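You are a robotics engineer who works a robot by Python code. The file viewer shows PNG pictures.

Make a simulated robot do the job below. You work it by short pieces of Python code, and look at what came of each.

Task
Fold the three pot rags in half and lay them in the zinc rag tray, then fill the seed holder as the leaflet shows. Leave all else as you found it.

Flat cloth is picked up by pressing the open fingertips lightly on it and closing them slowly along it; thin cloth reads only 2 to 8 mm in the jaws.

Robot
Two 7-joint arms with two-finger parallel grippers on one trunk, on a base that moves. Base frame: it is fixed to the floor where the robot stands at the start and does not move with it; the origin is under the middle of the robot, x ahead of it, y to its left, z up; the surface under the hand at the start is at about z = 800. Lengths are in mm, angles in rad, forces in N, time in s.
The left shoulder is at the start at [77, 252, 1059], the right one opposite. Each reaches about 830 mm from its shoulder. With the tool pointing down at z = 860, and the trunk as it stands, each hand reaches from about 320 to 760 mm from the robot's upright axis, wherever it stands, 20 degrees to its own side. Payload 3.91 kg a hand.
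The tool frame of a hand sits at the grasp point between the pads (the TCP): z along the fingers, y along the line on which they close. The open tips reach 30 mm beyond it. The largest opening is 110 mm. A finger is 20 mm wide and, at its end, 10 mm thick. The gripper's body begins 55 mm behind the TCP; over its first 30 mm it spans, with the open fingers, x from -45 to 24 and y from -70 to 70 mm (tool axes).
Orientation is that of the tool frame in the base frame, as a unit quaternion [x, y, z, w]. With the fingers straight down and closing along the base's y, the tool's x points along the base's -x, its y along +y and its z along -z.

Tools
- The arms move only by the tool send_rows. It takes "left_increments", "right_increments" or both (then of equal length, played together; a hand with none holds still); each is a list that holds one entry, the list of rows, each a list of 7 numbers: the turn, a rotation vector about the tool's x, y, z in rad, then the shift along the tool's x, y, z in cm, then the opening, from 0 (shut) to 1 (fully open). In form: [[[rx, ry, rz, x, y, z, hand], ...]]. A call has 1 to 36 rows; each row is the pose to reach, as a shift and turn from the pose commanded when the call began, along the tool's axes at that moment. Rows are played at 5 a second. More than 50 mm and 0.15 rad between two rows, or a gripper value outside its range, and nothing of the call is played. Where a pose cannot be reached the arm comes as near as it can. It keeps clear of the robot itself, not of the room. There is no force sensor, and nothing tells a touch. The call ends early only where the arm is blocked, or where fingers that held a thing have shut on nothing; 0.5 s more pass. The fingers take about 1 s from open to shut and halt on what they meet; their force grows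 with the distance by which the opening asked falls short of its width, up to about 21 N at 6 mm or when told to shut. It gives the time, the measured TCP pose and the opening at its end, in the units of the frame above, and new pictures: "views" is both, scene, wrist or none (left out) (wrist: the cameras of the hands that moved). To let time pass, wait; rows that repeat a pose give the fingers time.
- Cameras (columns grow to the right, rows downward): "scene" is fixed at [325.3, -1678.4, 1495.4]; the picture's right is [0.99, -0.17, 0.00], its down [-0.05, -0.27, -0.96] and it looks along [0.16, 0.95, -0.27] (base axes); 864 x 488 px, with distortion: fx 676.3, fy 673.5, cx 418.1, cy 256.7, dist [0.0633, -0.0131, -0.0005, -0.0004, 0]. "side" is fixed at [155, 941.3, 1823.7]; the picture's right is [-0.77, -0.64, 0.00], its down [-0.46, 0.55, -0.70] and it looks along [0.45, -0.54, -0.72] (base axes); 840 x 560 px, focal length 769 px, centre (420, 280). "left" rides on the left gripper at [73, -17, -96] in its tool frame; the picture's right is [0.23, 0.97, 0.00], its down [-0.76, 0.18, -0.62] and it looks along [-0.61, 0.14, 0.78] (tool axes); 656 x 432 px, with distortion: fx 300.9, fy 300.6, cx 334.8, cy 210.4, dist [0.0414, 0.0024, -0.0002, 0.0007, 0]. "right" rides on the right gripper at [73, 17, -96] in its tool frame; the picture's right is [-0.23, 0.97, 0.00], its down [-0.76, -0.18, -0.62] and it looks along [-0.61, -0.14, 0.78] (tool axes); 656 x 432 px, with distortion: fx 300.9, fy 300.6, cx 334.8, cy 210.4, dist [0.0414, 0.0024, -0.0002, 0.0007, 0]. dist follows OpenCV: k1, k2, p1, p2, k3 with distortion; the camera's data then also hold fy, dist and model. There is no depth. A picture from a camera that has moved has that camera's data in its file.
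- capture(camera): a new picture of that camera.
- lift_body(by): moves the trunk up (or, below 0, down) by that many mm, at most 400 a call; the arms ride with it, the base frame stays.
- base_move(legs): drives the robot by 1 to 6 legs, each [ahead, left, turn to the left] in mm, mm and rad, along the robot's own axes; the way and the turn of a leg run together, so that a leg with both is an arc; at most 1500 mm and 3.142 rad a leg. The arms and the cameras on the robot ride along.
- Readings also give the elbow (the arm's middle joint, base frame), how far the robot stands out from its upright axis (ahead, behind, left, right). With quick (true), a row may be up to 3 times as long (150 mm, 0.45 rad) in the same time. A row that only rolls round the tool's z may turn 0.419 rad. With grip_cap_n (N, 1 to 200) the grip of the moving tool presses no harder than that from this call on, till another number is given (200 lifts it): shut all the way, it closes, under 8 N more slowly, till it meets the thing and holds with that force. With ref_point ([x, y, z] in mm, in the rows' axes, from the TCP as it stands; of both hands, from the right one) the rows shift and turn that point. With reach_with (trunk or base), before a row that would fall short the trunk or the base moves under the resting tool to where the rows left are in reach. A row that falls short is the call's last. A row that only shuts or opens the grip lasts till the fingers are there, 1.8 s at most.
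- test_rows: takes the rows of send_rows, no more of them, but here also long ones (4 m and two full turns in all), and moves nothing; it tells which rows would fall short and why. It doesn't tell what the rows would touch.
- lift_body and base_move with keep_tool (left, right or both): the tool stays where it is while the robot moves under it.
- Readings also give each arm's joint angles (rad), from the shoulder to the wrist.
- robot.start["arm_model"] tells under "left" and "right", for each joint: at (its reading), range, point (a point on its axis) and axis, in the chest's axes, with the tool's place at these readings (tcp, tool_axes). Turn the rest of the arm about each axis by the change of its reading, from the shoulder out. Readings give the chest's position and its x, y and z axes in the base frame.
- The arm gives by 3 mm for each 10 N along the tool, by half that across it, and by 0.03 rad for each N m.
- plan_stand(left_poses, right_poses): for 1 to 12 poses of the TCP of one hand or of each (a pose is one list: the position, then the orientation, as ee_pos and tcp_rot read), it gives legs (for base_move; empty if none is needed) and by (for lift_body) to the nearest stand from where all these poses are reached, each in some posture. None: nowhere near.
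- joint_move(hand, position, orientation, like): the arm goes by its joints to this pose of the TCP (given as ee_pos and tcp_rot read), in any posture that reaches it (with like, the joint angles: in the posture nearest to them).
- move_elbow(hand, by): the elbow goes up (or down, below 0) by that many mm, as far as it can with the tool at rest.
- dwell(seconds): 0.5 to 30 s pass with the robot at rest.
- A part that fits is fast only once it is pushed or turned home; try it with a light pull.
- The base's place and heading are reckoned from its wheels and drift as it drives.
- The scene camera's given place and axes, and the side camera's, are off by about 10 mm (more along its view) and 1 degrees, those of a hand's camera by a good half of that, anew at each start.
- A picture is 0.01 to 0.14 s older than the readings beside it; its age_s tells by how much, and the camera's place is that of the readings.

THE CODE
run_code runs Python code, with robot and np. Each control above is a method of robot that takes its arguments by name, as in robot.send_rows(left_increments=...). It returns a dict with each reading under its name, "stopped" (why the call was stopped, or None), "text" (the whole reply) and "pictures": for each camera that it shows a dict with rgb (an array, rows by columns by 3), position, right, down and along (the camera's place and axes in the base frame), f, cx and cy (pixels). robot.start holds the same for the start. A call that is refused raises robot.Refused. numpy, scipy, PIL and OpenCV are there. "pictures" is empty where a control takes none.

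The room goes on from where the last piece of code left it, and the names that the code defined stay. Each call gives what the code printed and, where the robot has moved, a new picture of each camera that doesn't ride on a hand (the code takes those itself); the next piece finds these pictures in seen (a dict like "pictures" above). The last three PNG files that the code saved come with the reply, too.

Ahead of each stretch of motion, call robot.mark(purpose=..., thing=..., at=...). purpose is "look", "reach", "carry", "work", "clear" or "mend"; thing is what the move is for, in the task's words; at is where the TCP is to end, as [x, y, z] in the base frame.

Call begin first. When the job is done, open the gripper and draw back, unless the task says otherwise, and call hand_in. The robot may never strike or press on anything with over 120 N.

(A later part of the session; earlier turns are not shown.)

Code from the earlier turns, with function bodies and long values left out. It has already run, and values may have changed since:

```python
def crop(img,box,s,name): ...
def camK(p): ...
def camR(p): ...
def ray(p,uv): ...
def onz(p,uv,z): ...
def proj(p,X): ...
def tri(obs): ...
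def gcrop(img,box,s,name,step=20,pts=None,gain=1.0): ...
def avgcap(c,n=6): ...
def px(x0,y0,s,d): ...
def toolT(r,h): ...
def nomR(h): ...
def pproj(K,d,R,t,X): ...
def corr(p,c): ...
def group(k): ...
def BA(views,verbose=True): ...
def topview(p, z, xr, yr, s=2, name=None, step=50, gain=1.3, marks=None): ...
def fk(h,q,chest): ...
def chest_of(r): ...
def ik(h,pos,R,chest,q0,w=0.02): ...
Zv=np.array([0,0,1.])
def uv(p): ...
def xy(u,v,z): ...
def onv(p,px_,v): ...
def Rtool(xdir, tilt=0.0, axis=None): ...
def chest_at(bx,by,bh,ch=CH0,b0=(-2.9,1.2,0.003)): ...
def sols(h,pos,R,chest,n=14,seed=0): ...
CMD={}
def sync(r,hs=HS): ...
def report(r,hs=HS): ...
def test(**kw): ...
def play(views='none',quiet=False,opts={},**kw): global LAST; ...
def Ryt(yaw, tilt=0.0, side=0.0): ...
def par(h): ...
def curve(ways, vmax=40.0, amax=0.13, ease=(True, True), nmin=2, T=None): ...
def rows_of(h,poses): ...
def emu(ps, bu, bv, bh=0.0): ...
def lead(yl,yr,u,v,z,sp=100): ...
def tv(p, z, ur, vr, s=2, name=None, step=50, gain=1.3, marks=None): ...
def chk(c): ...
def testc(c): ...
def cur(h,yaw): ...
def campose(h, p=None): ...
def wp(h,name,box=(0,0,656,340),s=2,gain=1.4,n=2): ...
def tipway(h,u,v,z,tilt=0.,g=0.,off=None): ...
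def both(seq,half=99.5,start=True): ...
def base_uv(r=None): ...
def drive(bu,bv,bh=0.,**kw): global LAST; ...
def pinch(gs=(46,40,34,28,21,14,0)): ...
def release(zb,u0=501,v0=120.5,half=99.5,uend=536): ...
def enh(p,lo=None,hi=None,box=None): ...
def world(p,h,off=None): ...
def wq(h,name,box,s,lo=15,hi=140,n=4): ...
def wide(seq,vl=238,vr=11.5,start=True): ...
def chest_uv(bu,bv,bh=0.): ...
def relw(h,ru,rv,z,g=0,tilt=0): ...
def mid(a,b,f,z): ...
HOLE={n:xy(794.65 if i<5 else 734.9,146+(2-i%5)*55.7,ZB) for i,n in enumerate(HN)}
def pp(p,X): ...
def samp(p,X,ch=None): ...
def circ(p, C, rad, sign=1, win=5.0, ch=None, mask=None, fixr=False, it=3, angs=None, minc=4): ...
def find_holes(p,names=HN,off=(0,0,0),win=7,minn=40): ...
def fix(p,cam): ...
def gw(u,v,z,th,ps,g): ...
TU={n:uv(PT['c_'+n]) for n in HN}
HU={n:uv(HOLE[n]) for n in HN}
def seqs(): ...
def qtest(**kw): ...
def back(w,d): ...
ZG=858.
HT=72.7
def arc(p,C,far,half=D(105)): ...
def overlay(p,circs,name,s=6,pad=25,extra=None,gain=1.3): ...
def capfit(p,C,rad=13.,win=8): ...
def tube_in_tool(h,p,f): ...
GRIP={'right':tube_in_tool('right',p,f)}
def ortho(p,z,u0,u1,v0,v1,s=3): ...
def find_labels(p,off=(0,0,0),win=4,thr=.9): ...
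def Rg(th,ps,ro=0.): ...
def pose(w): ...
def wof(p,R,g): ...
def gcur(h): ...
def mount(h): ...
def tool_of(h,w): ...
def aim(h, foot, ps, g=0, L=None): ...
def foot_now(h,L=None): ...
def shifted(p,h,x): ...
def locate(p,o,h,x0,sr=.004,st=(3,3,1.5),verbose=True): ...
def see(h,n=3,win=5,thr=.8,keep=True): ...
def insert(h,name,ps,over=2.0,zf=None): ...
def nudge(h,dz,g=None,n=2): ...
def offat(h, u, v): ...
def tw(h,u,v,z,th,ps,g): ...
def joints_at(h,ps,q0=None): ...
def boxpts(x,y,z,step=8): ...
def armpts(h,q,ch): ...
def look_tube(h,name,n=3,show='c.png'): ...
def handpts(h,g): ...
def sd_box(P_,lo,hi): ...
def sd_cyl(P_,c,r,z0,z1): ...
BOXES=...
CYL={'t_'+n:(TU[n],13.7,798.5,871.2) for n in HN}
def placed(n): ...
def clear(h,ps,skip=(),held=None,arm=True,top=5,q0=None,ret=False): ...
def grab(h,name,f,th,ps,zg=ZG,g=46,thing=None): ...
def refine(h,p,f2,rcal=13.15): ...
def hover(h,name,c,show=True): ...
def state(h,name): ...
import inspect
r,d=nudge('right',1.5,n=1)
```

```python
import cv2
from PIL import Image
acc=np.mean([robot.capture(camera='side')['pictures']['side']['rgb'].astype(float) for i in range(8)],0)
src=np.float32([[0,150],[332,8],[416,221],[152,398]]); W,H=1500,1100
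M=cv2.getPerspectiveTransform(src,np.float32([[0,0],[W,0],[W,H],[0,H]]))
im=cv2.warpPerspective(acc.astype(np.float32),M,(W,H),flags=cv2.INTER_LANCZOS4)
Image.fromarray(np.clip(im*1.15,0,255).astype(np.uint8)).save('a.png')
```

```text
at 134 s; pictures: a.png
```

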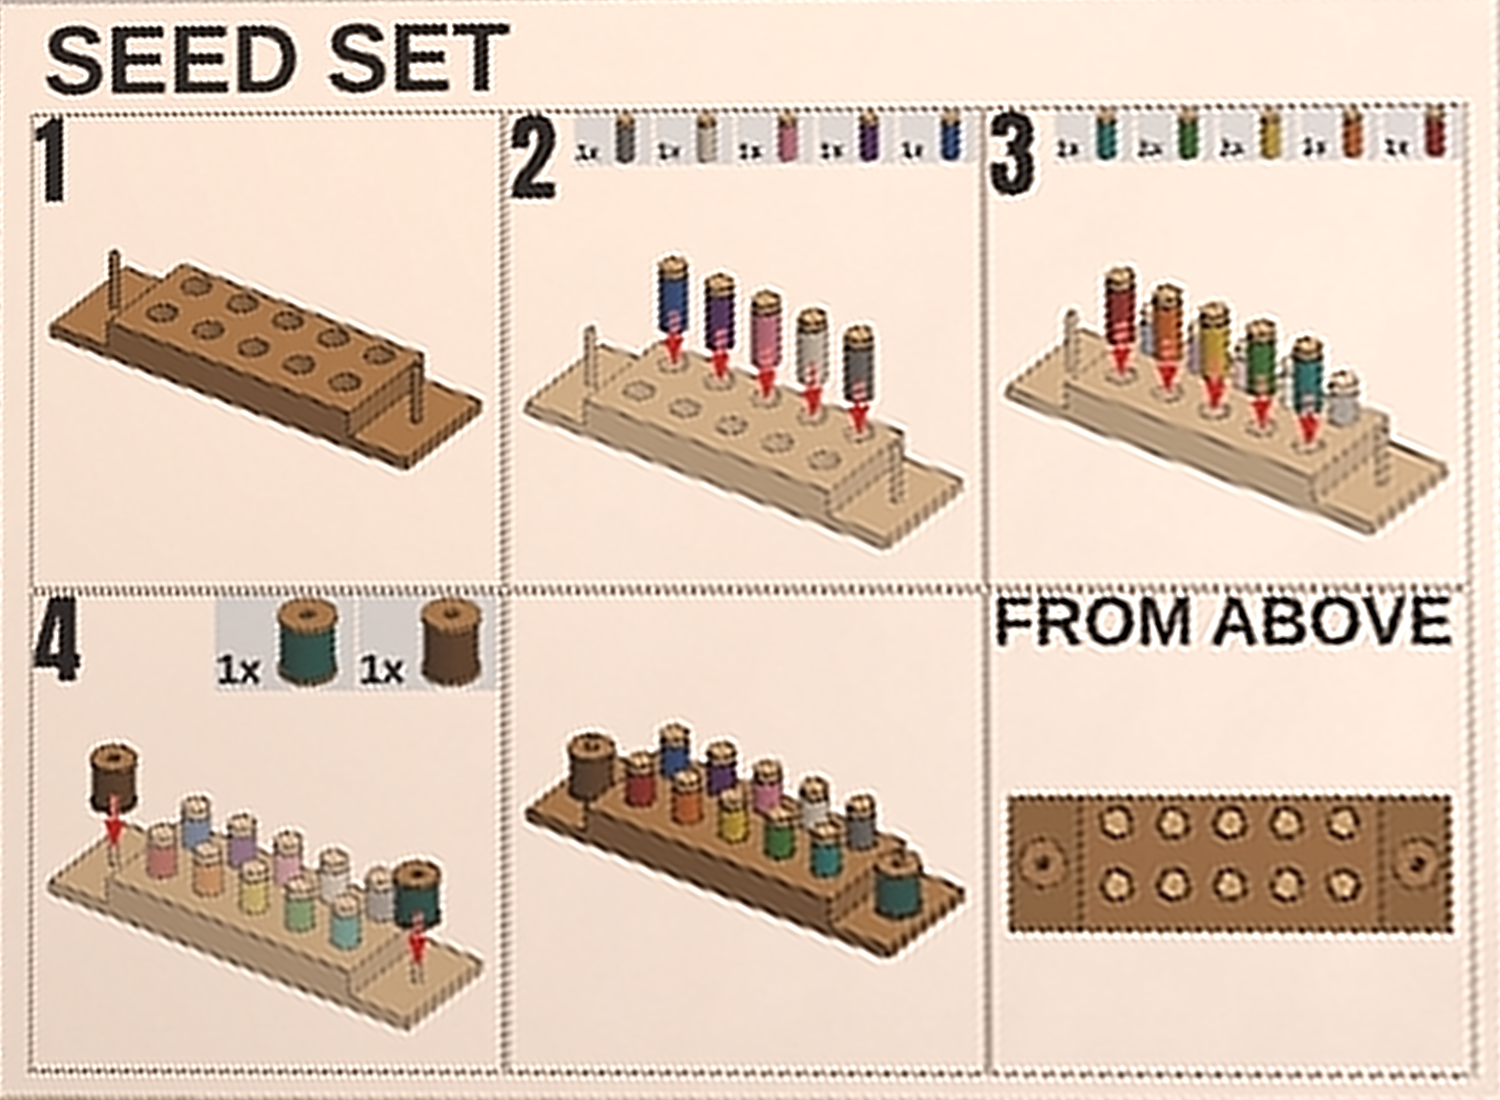

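```python
h='right'; p0,R0,_=CMD[h]
robot.mark(purpose='carry',thing='white seed tube',at=[float(x) for x in p0-Zv*4.2])
r=play(**{h:[(p0-Zv*2.5,R0,0),(p0-Zv*4.2,R0,0)]})
p0=CMD[h][0]
robot.mark(purpose='clear',thing='white seed tube',at=[float(x) for x in p0])
r=play(**{h:[(p0,R0,38)]})
placed('white')
g0=np.array(gcur(h)); G=tw(h,*TU['grey'][:2],ZG,40,0,46); pre=back(G,40)
w1=back(g0,30)+[0,0,14,0,0,0,2]
ways=[g0,w1,tw(h,752,40,914,40,8,42),tw(h,748,-70,915,40,3,46),pre+[-4,6,10,0,0,0,0],pre]
c=curve({h:ways},vmax=38); chk(c); clear(h,c[h],top=6); print(np.round(pre,2)); rr=testc(c); print(rr['text'][:300])
```

```text
t 134.5 stopped None
right uv [787.7 100.2 876.5] dev [ 0.8 -0.   1.3] rot [-0.004  0.001 -0.   ] w 26.7 q [2.098, 0.26, -1.628, 1.478, -2.241, 1.178, 1.185] elb [ 535. -200. 1045.]
t 135.1 stopped None
right uv [787.6 100.  874.5] dev [ 0.7 -0.2 -0.7] rot [-0.004  0.001 -0.   ] w 37.8 q [2.094, 0.262, -1.63, 1.48, -2.246, 1.175, 1.19] elb [ 535. -201. 1043.]
right 11 max step 35.4 0.034
right clearances: ['finger/t_white 4 @0', 'finger/t_grey 13 @10', 'finger/pegR 18 @4', 'finger/block 23 @0', 'finger/wall 33 @0', 'finger/base 51 @0']
[ 778.79 -157.26  886.72    0.7     0.      0.     46.  ]
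every row is in reach
every row is in reach
at 135 s; pictures: scene, side
```

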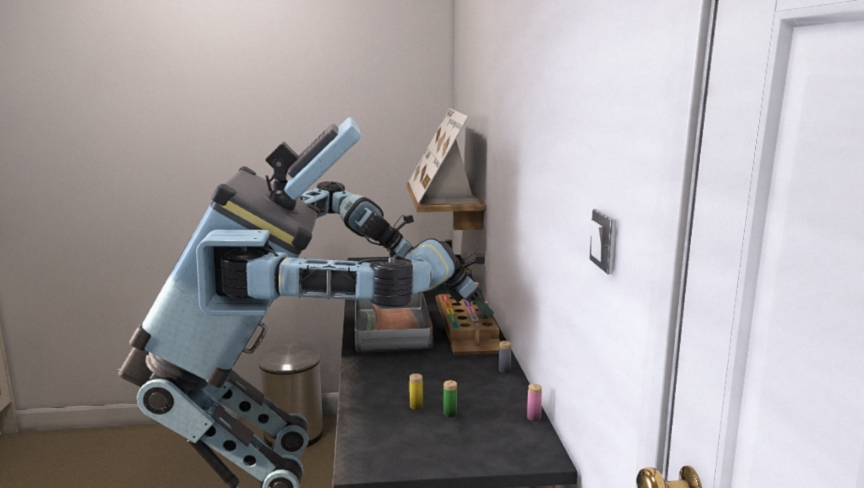

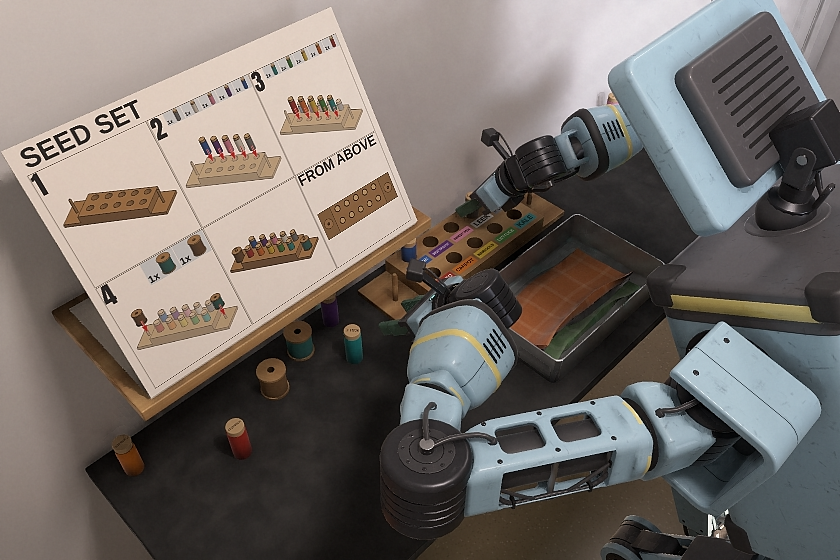

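```python
robot.mark(purpose='reach',thing='grey seed tube',at=[float(x) for x in pose(G)[0]])
r=play(**c); p,f=look_tube(h,'grey'); Image.fromarray(p['rgb']).save('b.png')
```

```text
t 137.8 stopped None
right uv [ 771.3 -157.   896.3] dev [0.2 0.2 0.4] rot [-0.005  0.002 -0.001] w 44.7 q [2.15, 0.887, -1.63, 1.81, -2.18, 1.138, 1.079] elb [ 441. -383. 1058.]
grey cap told [ 805.7 -159.6  869.2] vs map [ 1.2 -2.3  0. ] r 13.29 n 60
at 138 s; pictures: scene, side, c.png, b.png
```

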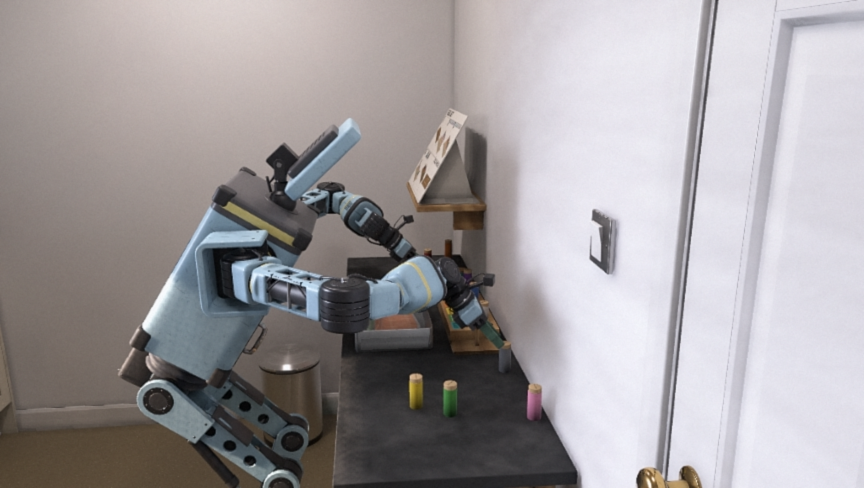

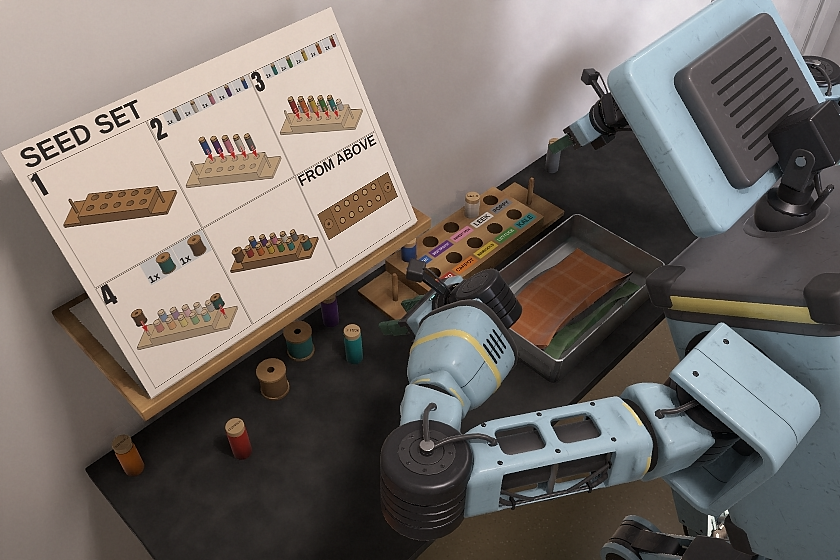

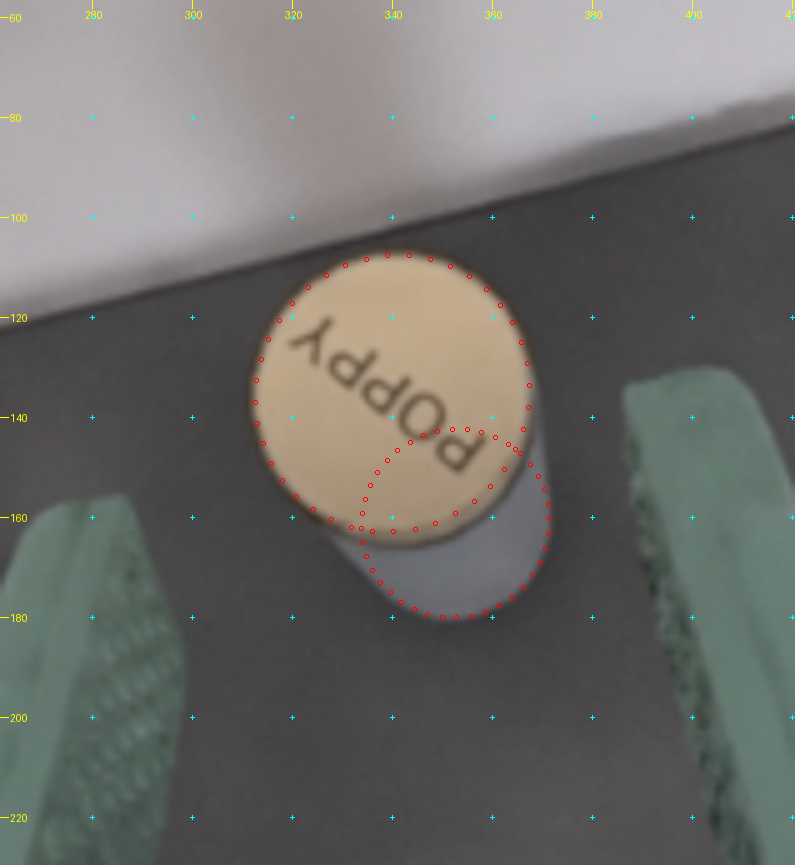

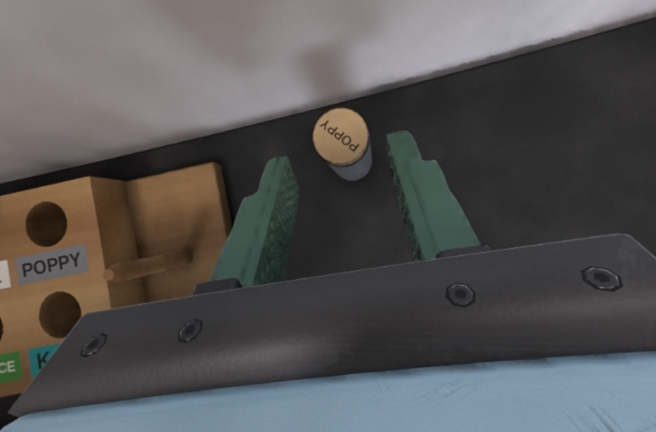

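```python
p,f2=grab(h,'grey',f,40,0); refine(h,p,f2)
g0=np.array(gcur(h)); a=np.array(aim(h,HOLE['grey']+7*Zv,5))
ways=[g0,g0+[-1,2,35,0,0,0,0],tw(h,790,-125,936,40,1,0),tw(h,788,-40,952,40,3,0),tw(h,789,15,934,40,5,0),a+[-2,-3,8,0,0,0,0],a]
c=curve({h:ways},vmax=35); chk(c); clear(h,c[h],held=(13.7,HT),skip=[('held','table')],top=6); print(a.round(2)); rr=testc(c)
```

```text
right clearances: ['finger/wall 25 @1', 'body/t_grey 38 @1', 'finger/table 39 @1']
t 140.0 stopped None
right uv [ 798.6 -159.5  865.6] dev [0.7 0.1 0.4] rot [-0.005  0.002 -0.001] w 26.7 q [2.089, 0.831, -1.637, 1.679, -2.21, 1.058, 1.042] elb [ 454. -370. 1043.]
grip [ 7.5  -0.42  1.  ] [ 0.641  0.005 -0.767] r 13.16 60 moved [ 0.3 -0.4  0. ]
refined grip [ 7.53 -0.41  0.95]
right 11 max step 31.4 0.019
right clearances: ['held/block 7 @10', 'finger/t_white 18 @10', 'held/pegR 22 @6', 'finger/wall 25 @0', 'held/t_white 28 @10', 'held/wall 32 @0']
[796.16  45.91 903.84   0.7    0.1    0.01   0.  ]
every row is in reach
at 140 s; pictures: scene, side
```

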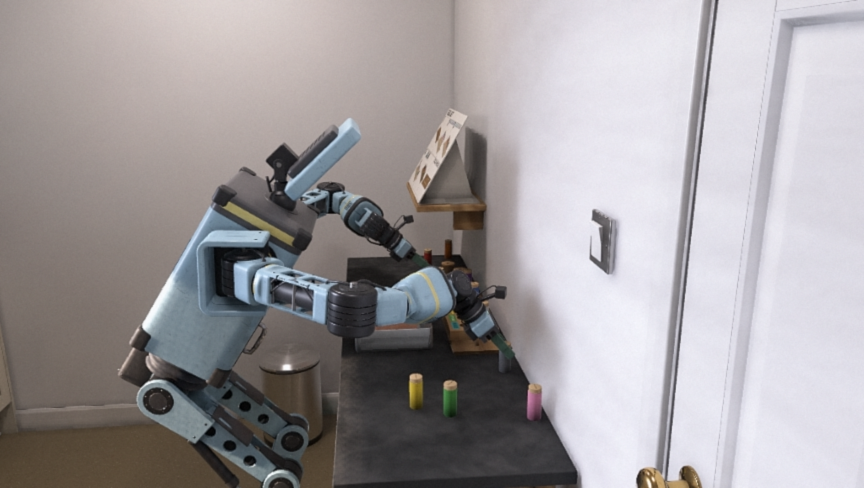

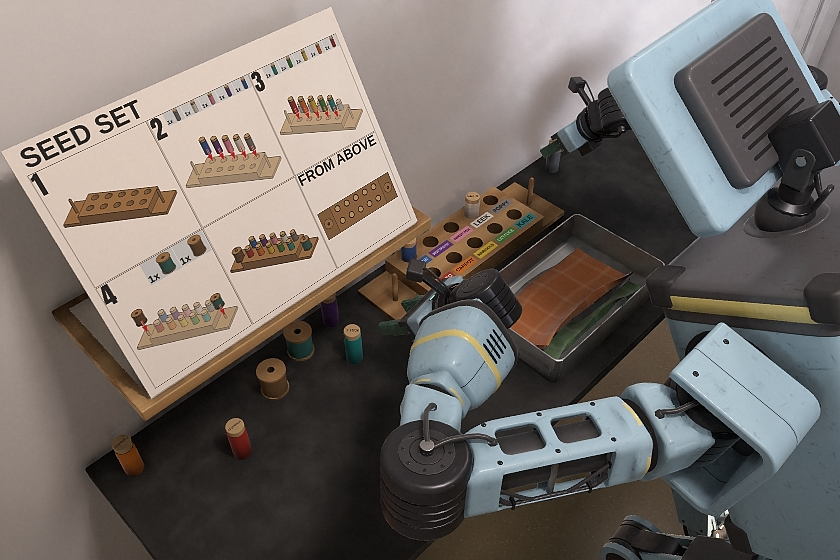

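```python
p,w=hover(h,'grey',c)
```

```text
t 142.6 stopped None
right uv [789.1  45.  912.6] dev [ 0.6 -0.  -0.4] rot [-0.001 -0.001  0.002] w 26.7 q [2.168, 0.391, -1.616, 1.58, -2.185, 1.234, 1.213] elb [ 526. -243. 1068.]
right told-true [ 2.2 10.6 -2.1] rot [-0.09 -0.16 -0.82] rms px 0.31 ['h_pink', 'h_purple', 'h_red'] 15 labels
foot-hole [0.03 0.35 6.1 ] tilt [-0.3  -0.34]
cap moved [ 0.36 -0.19  0.31] 12.83 55
at 143 s; pictures: scene, side, a.png
```

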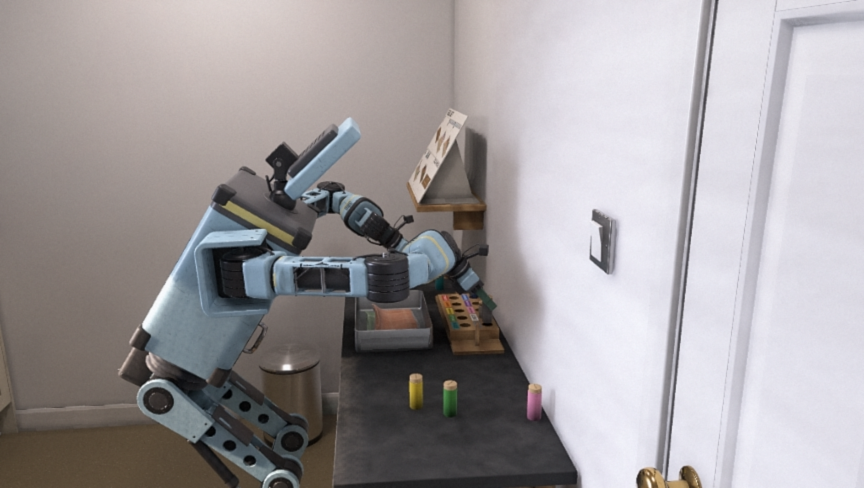

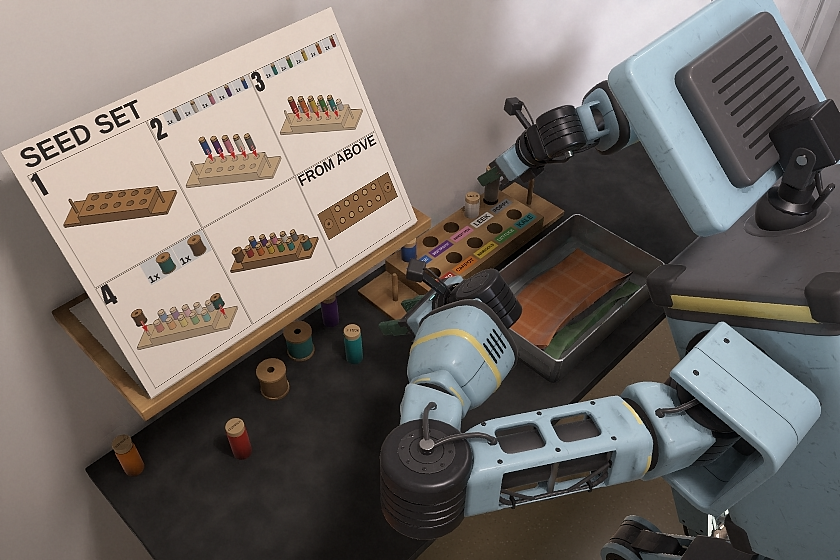

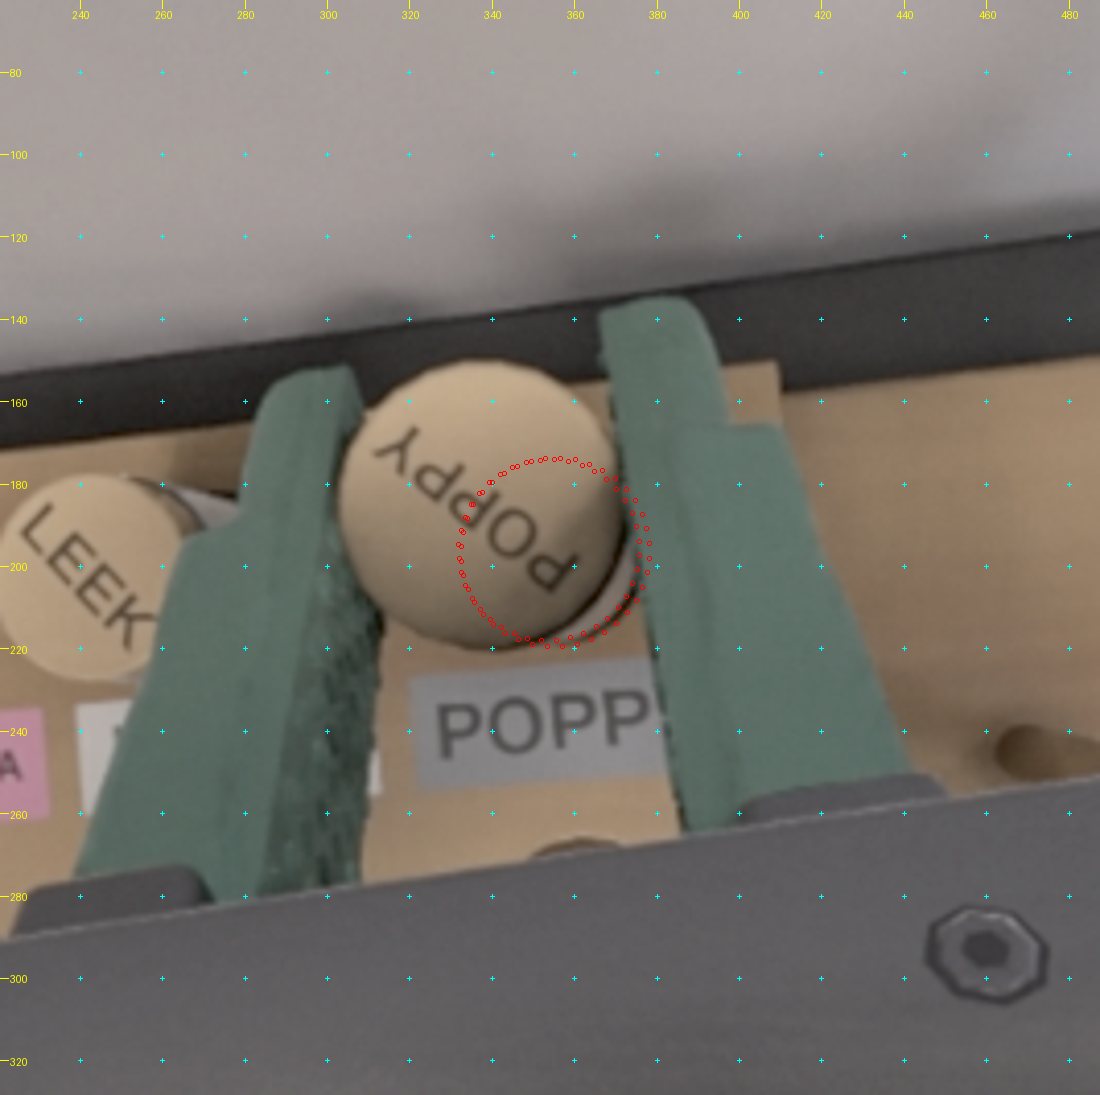

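```python
def seat(h,name,ps,over=1.5,g=38):
    r=insert(h,name,ps,over=over)
    if r['stopped']: return False
    p,w=see(h,keep=False); ft,tl=foot_now(h); t,R=campose(h,p['told']); top=t+R@GRIP[h][0]; f=capfit(p,top,13.1,win=3)
    mv=R.T@(f[0]-top); print('foot',(ft-HU[name]).round(2),ft[2].round(2),tl.round(2),'cap moved',mv.round(2),round(f[1],2))
    if abs(ft[2]-811)>1.8 or np.linalg.norm(mv)>1.5 or abs(f[1]-13.1)>.5: print('NOT RELEASED'); return False
    p0,R0,_=CMD[h]; robot.mark(purpose='clear',thing=name+' seed tube',at=[float(x) for x in p0])
    play(**{h:[(p0,R0,g)]}); placed(name); return True
ok=seat(h,'grey',5)
if ok:
    g0=np.array(gcur(h)); G=tw(h,*TU['pink'][:2],ZG,40,-15,46); pre=back(G,40)
    w1=back(g0,30)+[0,0,16,0,0,0,2]
    ways=[g0,w1,tw(h,765,-10,922,40,3,42),tw(h,765,-150,925,40,-3,46),tw(h,772,-310,908,40,-12,46),pre]
    c=curve({h:ways},vmax=42); chk(c); clear(h,c[h],top=6); print(np.round(pre,2)); rr=testc(c); clear(h,[pose(G)],skip=[('finger','t_pink')])
```

```text
right 8 max step 7.0 0.008
t 144.3 stopped None
right uv [789.   44.8 877.5] dev [ 0.2 -0.3  1.3] rot [-0.001  0.001 -0.004] w 26.7 q [2.112, 0.38, -1.641, 1.562, -2.241, 1.21, 1.241] elb [ 527. -239. 1049.]
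cam dev [ 1.5 -1.   0.9]
right told-true [ 2.2 10.8 -2.4] rot [-0.06 -0.35 -0.77] rms px 0.46 ['h_orange', 'h_pink', 'h_purple'] 10 labels
foot [ -0.2   -0.39 -28.87] 810.93 [-0.02  0.06] cap moved [ 0.01 -0.05  0.01] 13.06
t 145.0 stopped None
right uv [789.1  45.  876. ] dev [ 0.3 -0.1 -0.2] rot [-0.002 -0.001 -0.006] w 37.8 q [2.11, 0.38, -1.642, 1.564, -2.244, 1.208, 1.243] elb [ 527. -239. 1048.]
right 14 max step 39.9 0.043
right clearances: ['finger/t_grey 4 @0', 'finger/t_white 11 @0', 'finger/t_pink 12 @12', 'finger/block 25 @0', 'finger/pegR 28 @2', 'finger/wall 29 @13']
[ 796.87 -378.94  886.55    0.7    -0.26    0.     46.  ]
every row is in reach
right clearances: ['finger/wall 4 @0', 'camera/wall 34 @0', 'body/t_pink 39 @0', 'finger/table 39 @0', 'body/wall 39 @0']
at 145 s; pictures: scene, side
```

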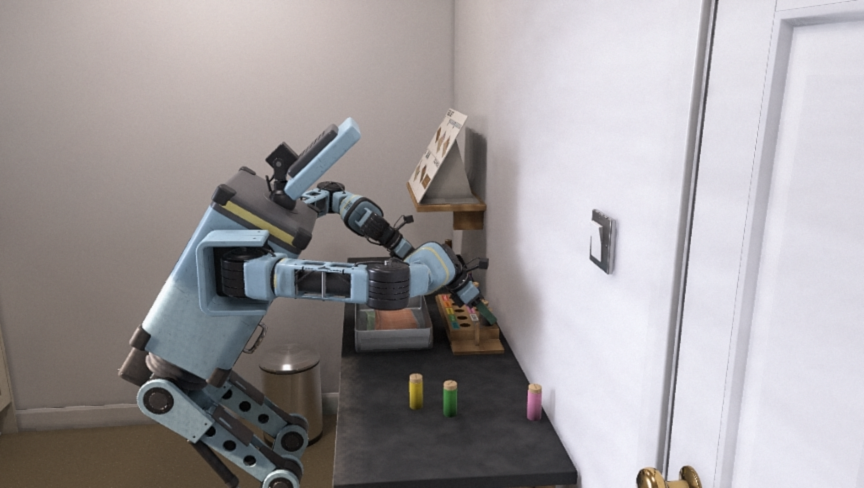

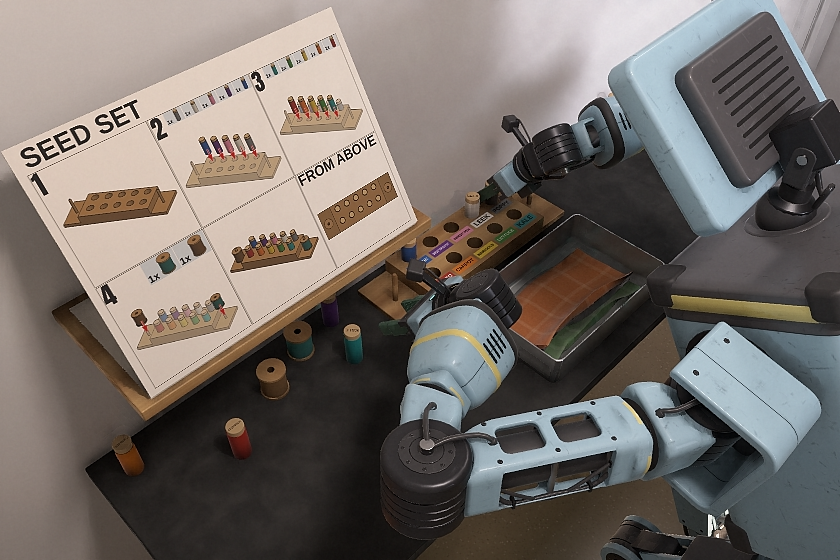

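```python
for th in (35,40):
  for ps in (0,-5,-10):
    G=tw(h,*TU['pink'][:2],ZG,th,ps,42); print(th,ps); clear(h,[pose(G)],skip=[('finger','t_pink')],top=4)
    rr=test(**{h:[pose(back(G,40)),pose(G)]})
```

```text
35 0
right clearances: ['finger/wall 13 @0', 'camera/wall 22 @0', 'finger/table 39 @0', 'body/t_pink 39 @0']
every row is in reach
35 -5
right clearances: ['finger/wall 10 @0', 'camera/wall 22 @0', 'finger/table 39 @0', 'body/t_pink 39 @0']
every row is in reach
35 -10
right clearances: ['finger/wall 8 @0', 'camera/wall 23 @0', 'finger/table 39 @0', 'body/t_pink 39 @0']
every row is in reach
40 0
right clearances: ['finger/wall 12 @0', 'camera/wall 34 @0', 'body/t_pink 39 @0', 'finger/table 39 @0']
every row is in reach
40 -5
right clearances: ['finger/wall 10 @0', 'camera/wall 34 @0', 'body/t_pink 39 @0', 'finger/table 39 @0']
every row is in reach
40 -10
right clearances: ['finger/wall 7 @0', 'camera/wall 34 @0', 'body/t_pink 39 @0', 'finger/table 39 @0']
every row is in reach
at 145 s; pictures: scene, side
```

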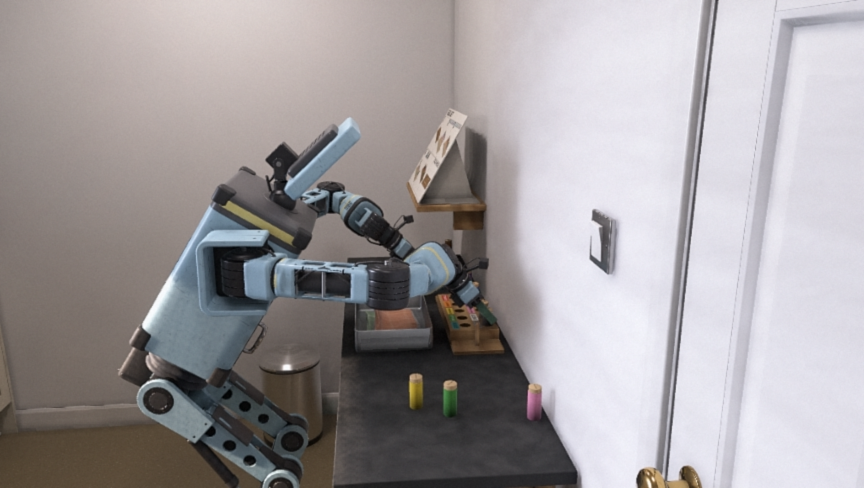

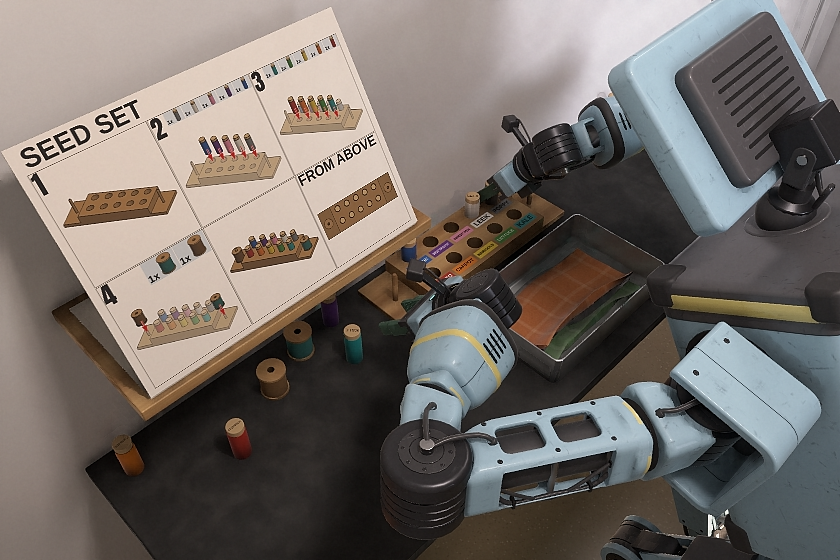

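```python
g0=np.array(gcur(h)); G=tw(h,*TU['pink'][:2],ZG,40,0,44); pre=back(G,40)
w1=back(g0,30)+[0,0,16,0,0,0,2]
ways=[g0,w1,tw(h,765,-10,922,40,4,42),tw(h,765,-150,925,40,2,44),tw(h,772,-315,910,40,0,44),pre]
c=curve({h:ways},vmax=42); chk(c); clear(h,c[h],top=6); rr=testc(c)
if 'every row' in rr['text']:
    robot.mark(purpose='reach',thing='pink seed tube',at=[float(x) for x in pose(G)[0]])
    r=play(**c); p,f=look_tube(h,'pink'); Image.fromarray(p['rgb']).save('b.png')
```

```text
right 15 max step 37.5 0.027
right clearances: ['finger/t_grey 4 @0', 'finger/t_pink 10 @13', 'finger/t_white 10 @0', 'finger/block 24 @0', 'finger/pegR 28 @2', 'finger/wall 36 @0']
every row is in reach
t 148.5 stopped None
right uv [ 788.2 -386.5  896.1] dev [-0.  -0.9  0.4] rot [ 0.001  0.001 -0.001] w 43.8 q [2.143, 1.178, -1.627, 1.447, -1.792, 0.855, 0.365] elb [ 363. -440. 1057.]
pink cap told [ 823.6 -388.5  869. ] vs map [ 1.9 -2.9  0. ] r 13.3 n 56
at 149 s; pictures: scene, side, c.png, b.png
```

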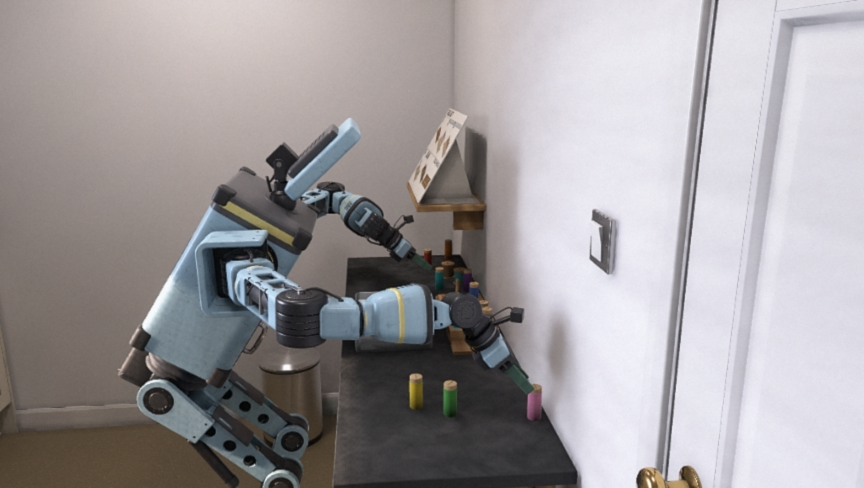

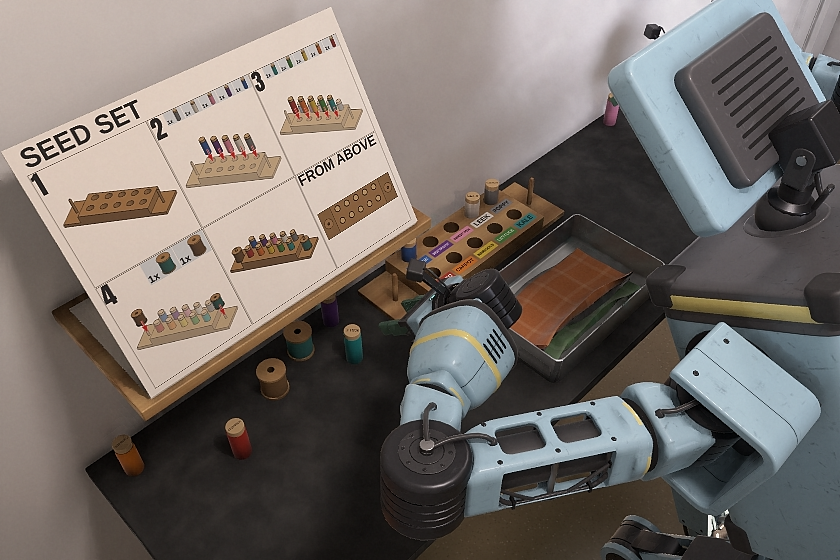

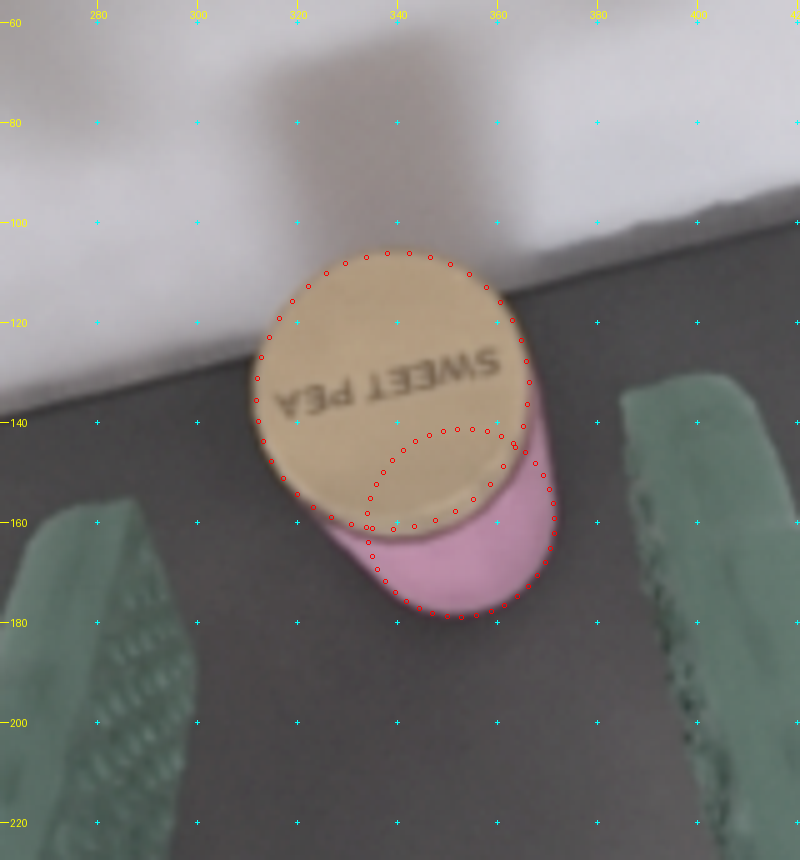

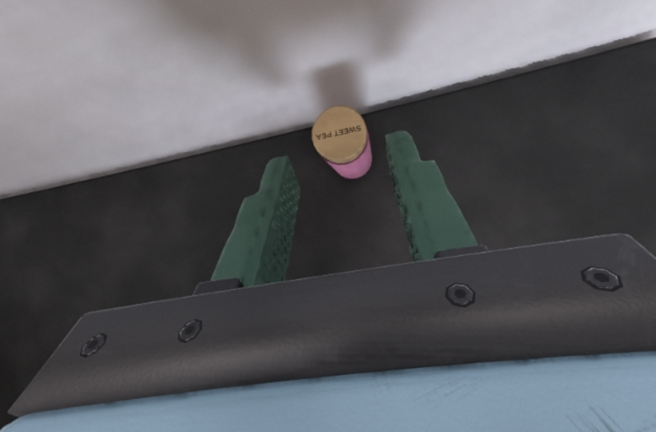

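```python
e=[uv(onz(p,q,796.5)) for q in ((400,105),(280,134))] if False else None
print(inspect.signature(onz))
try:
    E=[uv(np.ravel(onz(p,q,796.5))) for q in ((400,105),(280,134))]; print(np.round(E,1))
    gap=np.mean([e[0] for e in E])-uv(f[0])[0]; print('gap',gap)
except Exception as ex: print(ex); gap=0
if gap>27:
    p,f2=grab(h,'pink',f,40,0,g=44); refine(h,p,f2)
    g0=np.array(gcur(h)); a=np.array(aim(h,HOLE['pink']+7*Zv,10))
    ways=[g0,g0+[-6,3,32,0,0,0,0],tw(h,790,-330,925,40,1,0),tw(h,782,-150,955,40,4,0),tw(h,782,30,962,40,8,0),tw(h,786,110,958,40,10,0),tw(h,792,141,930,40,10,0),a+[-1,-1,8,0,0,0,0],a]
    c=curve({h:ways},vmax=38); chk(c); clear(h,c[h],held=(13.7,HT),skip=[('held','table')],top=6); print(a.round(2)); rr=testc(c)
```

```text
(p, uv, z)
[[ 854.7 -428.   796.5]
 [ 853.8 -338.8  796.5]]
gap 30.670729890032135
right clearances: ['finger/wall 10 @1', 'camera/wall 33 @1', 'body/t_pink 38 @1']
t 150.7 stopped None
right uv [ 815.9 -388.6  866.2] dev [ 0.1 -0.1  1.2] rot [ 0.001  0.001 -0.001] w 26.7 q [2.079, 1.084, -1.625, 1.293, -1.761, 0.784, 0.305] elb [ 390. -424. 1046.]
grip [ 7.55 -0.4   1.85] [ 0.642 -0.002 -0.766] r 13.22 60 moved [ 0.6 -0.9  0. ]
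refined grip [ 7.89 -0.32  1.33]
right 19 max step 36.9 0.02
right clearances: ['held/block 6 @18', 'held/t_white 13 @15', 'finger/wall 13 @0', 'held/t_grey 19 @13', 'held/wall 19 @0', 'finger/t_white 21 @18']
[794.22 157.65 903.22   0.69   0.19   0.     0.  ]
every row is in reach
at 151 s; pictures: scene, side
```

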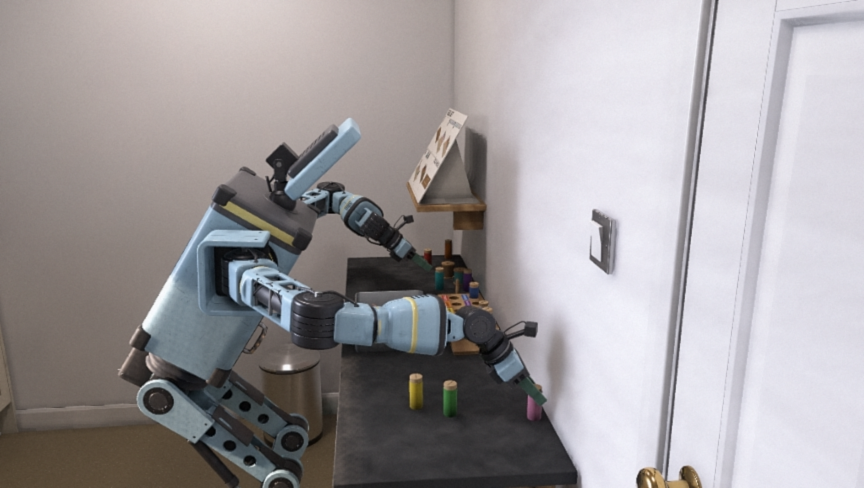

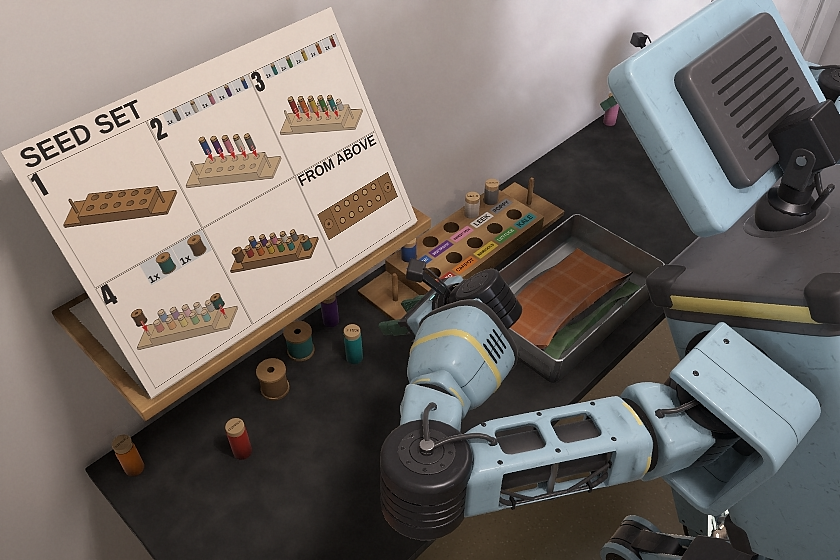

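```python
ways=[g0,g0+[-6,3,32,0,0,0,0],tw(h,788,-330,925,40,1,0),tw(h,775,-150,953,40,4,0),tw(h,768,20,960,40,8,0),tw(h,772,112,954,40,10,0),tw(h,788,143,928,40,10,0),a+[-1,-1,8,0,0,0,0],a]
c=curve({h:ways},vmax=38); chk(c); clear(h,c[h],held=(13.7,HT),skip=[('held','table')],top=6); rr=testc(c)
if 'every row' in rr['text']: p,w=hover(h,'pink',c)
```

```text
right 20 max step 35.0 0.02
right clearances: ['held/block 6 @19', 'finger/wall 13 @0', 'held/t_white 13 @16', 'held/t_grey 17 @14', 'held/wall 19 @0', 'finger/t_white 21 @19']
every row is in reach
t 155.0 stopped None
right uv [786.7 156.7 911.9] dev [-0.   0.6 -0.6] rot [0.001 0.002 0.001] w 26.7 q [2.176, 0.103, -1.628, 1.344, -2.15, 1.206, 1.183] elb [ 541. -149. 1070.]
right told-true [ 0.1 11.5 -2.6] rot [-0.07 -0.11 -0.89] rms px 0.29 ['h_red'] 8 labels
foot-hole [-0.37  0.02  5.81] tilt [ 0.23 -0.18]
cap moved [ 0.41 -0.2   0.34] 12.81 55
at 155 s; pictures: scene, side, a.png
```

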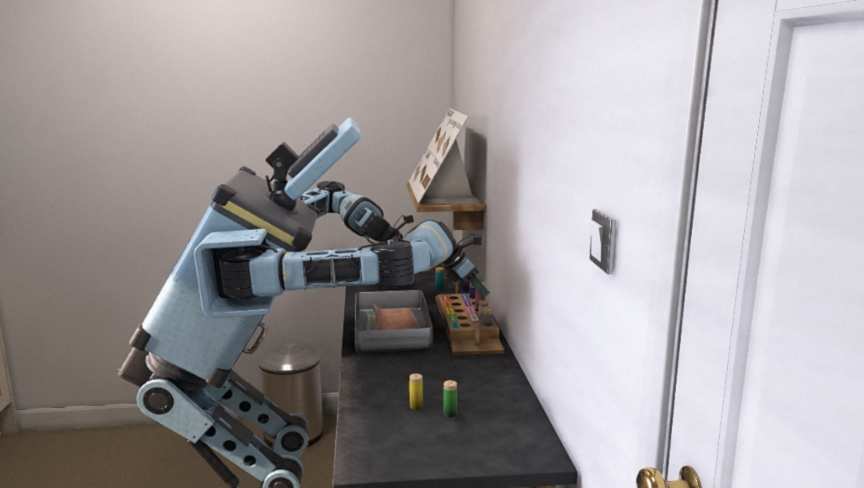

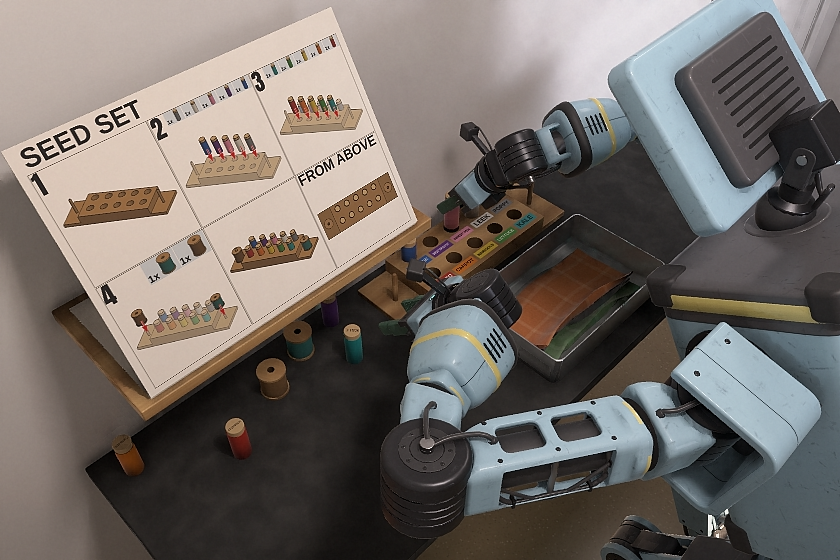

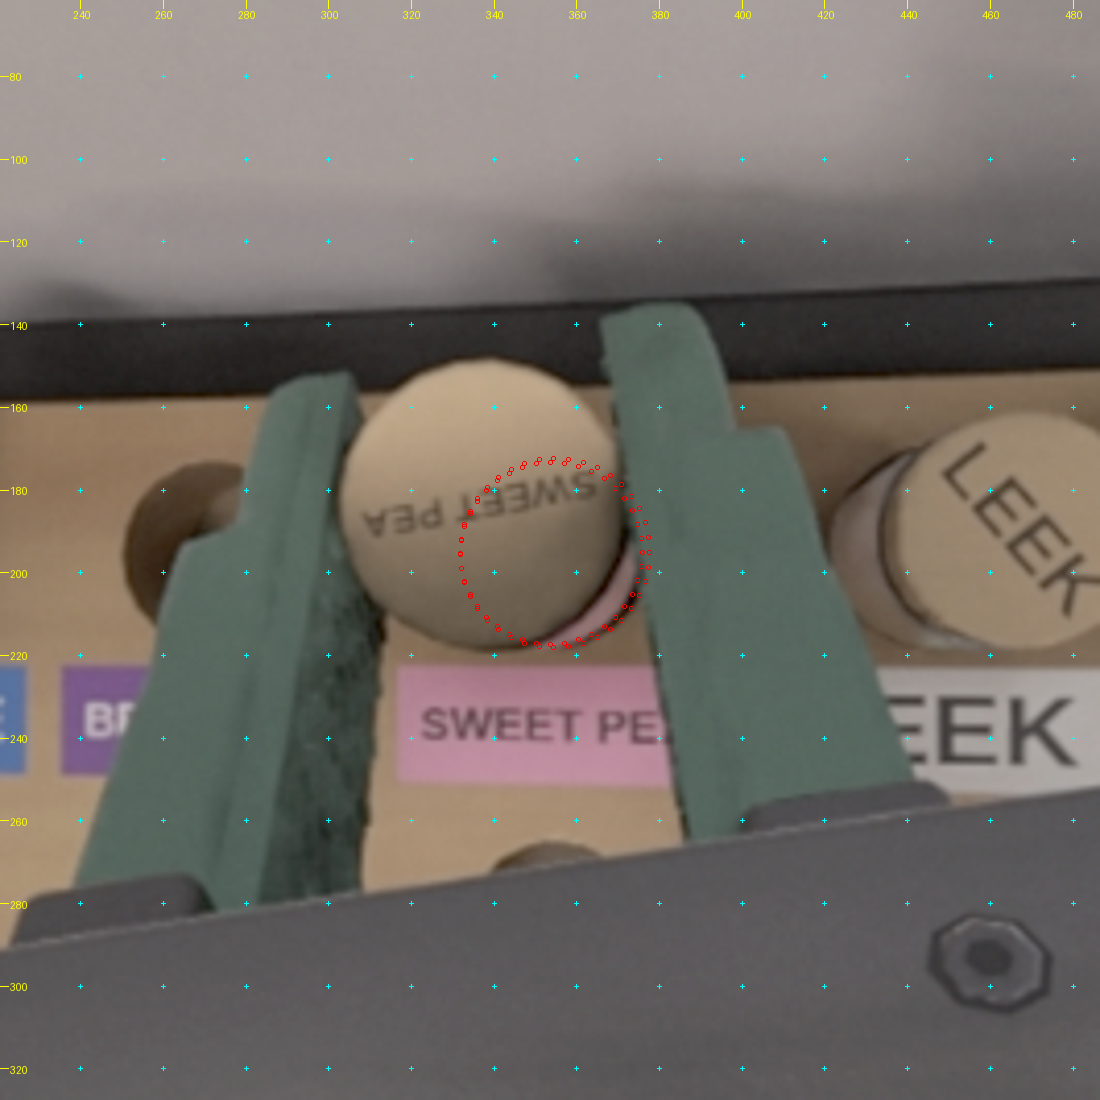

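```python
ok=seat(h,'pink',10)
h='left'
res=[]
for th in (50,55,60,65):
  for ps in (0,10,15,20,25,30,35):
    for zg in (856,):
      G=tw(h,*TU['purple'][:2],zg,th,ps,42)
      ps_=[pose(back(G,d)) for d in (40,20,0)]
      o=clear(h,ps_,skip=[('finger','t_purple')],top=3,ret=True)
      print(th,ps,[f'{k}/{n} {d:.0f}@{i}' for (k,n),(d,i) in o])
```

```text
right 8 max step 7.0 0.006
t 156.7 stopped None
right uv [787.2 156.  877.5] dev [ 0.5 -0.4  1.7] rot [ 0.001 -0.003 -0.002] w 26.7 q [2.133, 0.096, -1.677, 1.335, -2.204, 1.162, 1.229] elb [ 541. -146. 1055.]
cam dev [ 1.6 -1.4  1.4]
right told-true [ 0.1 11.  -2.3] rot [-0.14 -0.17 -0.82] rms px 0.27 ['h_purple'] 7 labels
foot [  0.73  -0.64 -28.89] 810.91 [-0.27  0.12] cap moved [ 0.14 -0.09  0.12] 13.02
t 157.3 stopped None
right uv [787.5 155.9 875.3] dev [ 0.7 -0.5 -0.5] rot [ 0.001 -0.003 -0.001] w 37.8 q [2.129, 0.096, -1.681, 1.337, -2.21, 1.162, 1.232] elb [ 540. -147. 1053.]
50 0 ['camera/bracket -4@2', 'block/t_teal -3@2', 'arm/shelf 10@0']
50 10 ['camera/bracket -8@2', 'block/t_teal 9@2', 'body/t_teal 10@2']
50 15 ['camera/bracket -8@2', 'body/t_teal 9@2', 'arm/shelf 10@0']
50 20 ['camera/bracket -8@2', 'arm/shelf 9@0', 'body/t_teal 9@2']
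50 25 ['camera/bracket -8@1', 'body/t_teal 9@2', 'arm/shelf 10@0']
50 30 ['camera/bracket -8@1', 'arm/shelf 3@0', 'finger/wall 9@2']
50 35 ['camera/bracket -9@1', 'arm/shelf 1@0', 'finger/wall 8@2']
55 0 ['block/t_teal -5@2', 'camera/bracket 0@2', 'body/t_teal 7@2']
55 10 ['camera/bracket -1@2', 'body/t_teal 4@2', 'block/t_teal 9@2']
55 15 ['camera/bracket -2@2', 'body/t_teal 4@2', 'finger/wall 14@2']
55 20 ['camera/bracket -3@2', 'body/t_teal 4@2', 'finger/wall 12@2']
55 25 ['camera/bracket -4@2', 'body/t_teal 4@2', 'finger/wall 11@2']
55 30 ['camera/bracket -4@2', 'body/t_teal 4@2', 'finger/wall 9@2']
55 35 ['camera/bracket -4@2', 'body/t_teal 4@2', 'finger/wall 8@2']
60 0 ['block/t_teal -5@2', 'body/t_teal 1@2', 'camera/bracket 12@2']
60 10 ['body/t_teal -2@2', 'block/t_teal 9@2', 'camera/bracket 11@2']
60 15 ['body/t_teal -2@2', 'camera/bracket 10@2', 'finger/t_teal 10@0']
60 20 ['body/t_teal -2@2', 'camera/bracket 9@2', 'finger/t_teal 11@0']
60 25 ['body/t_teal -2@2', 'camera/bracket 7@2', 'finger/wall 10@2']
60 30 ['body/t_teal -2@2', 'camera/bracket 5@2', 'body/pegL 5@2']
60 35 ['camera/bracket 2@2', 'body/t_teal 3@2', 'body/pegL 7@1']
65 0 ['block/t_teal -6@2', 'body/t_teal -3@2', 'finger/t_teal 7@0']
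65 10 ['body/t_teal -6@2', 'finger/t_teal 5@0', 'block/t_teal 9@2']
65 15 ['body/t_teal -7@2', 'finger/t_teal 5@1', 'finger/wall 14@2']
65 20 ['body/t_teal -9@2', 'finger/t_teal 6@0', 'finger/wall 12@2']
65 25 ['body/t_teal -9@2', 'finger/t_teal 10@0', 'body/pegL 10@1']
65 30 ['body/t_teal -4@2', 'body/pegL 2@1', 'finger/wall 9@2']
65 35 ['body/pegL -1@2', 'body/t_teal 1@2', 'finger/wall 8@2']
at 157 s; pictures: scene, side
```

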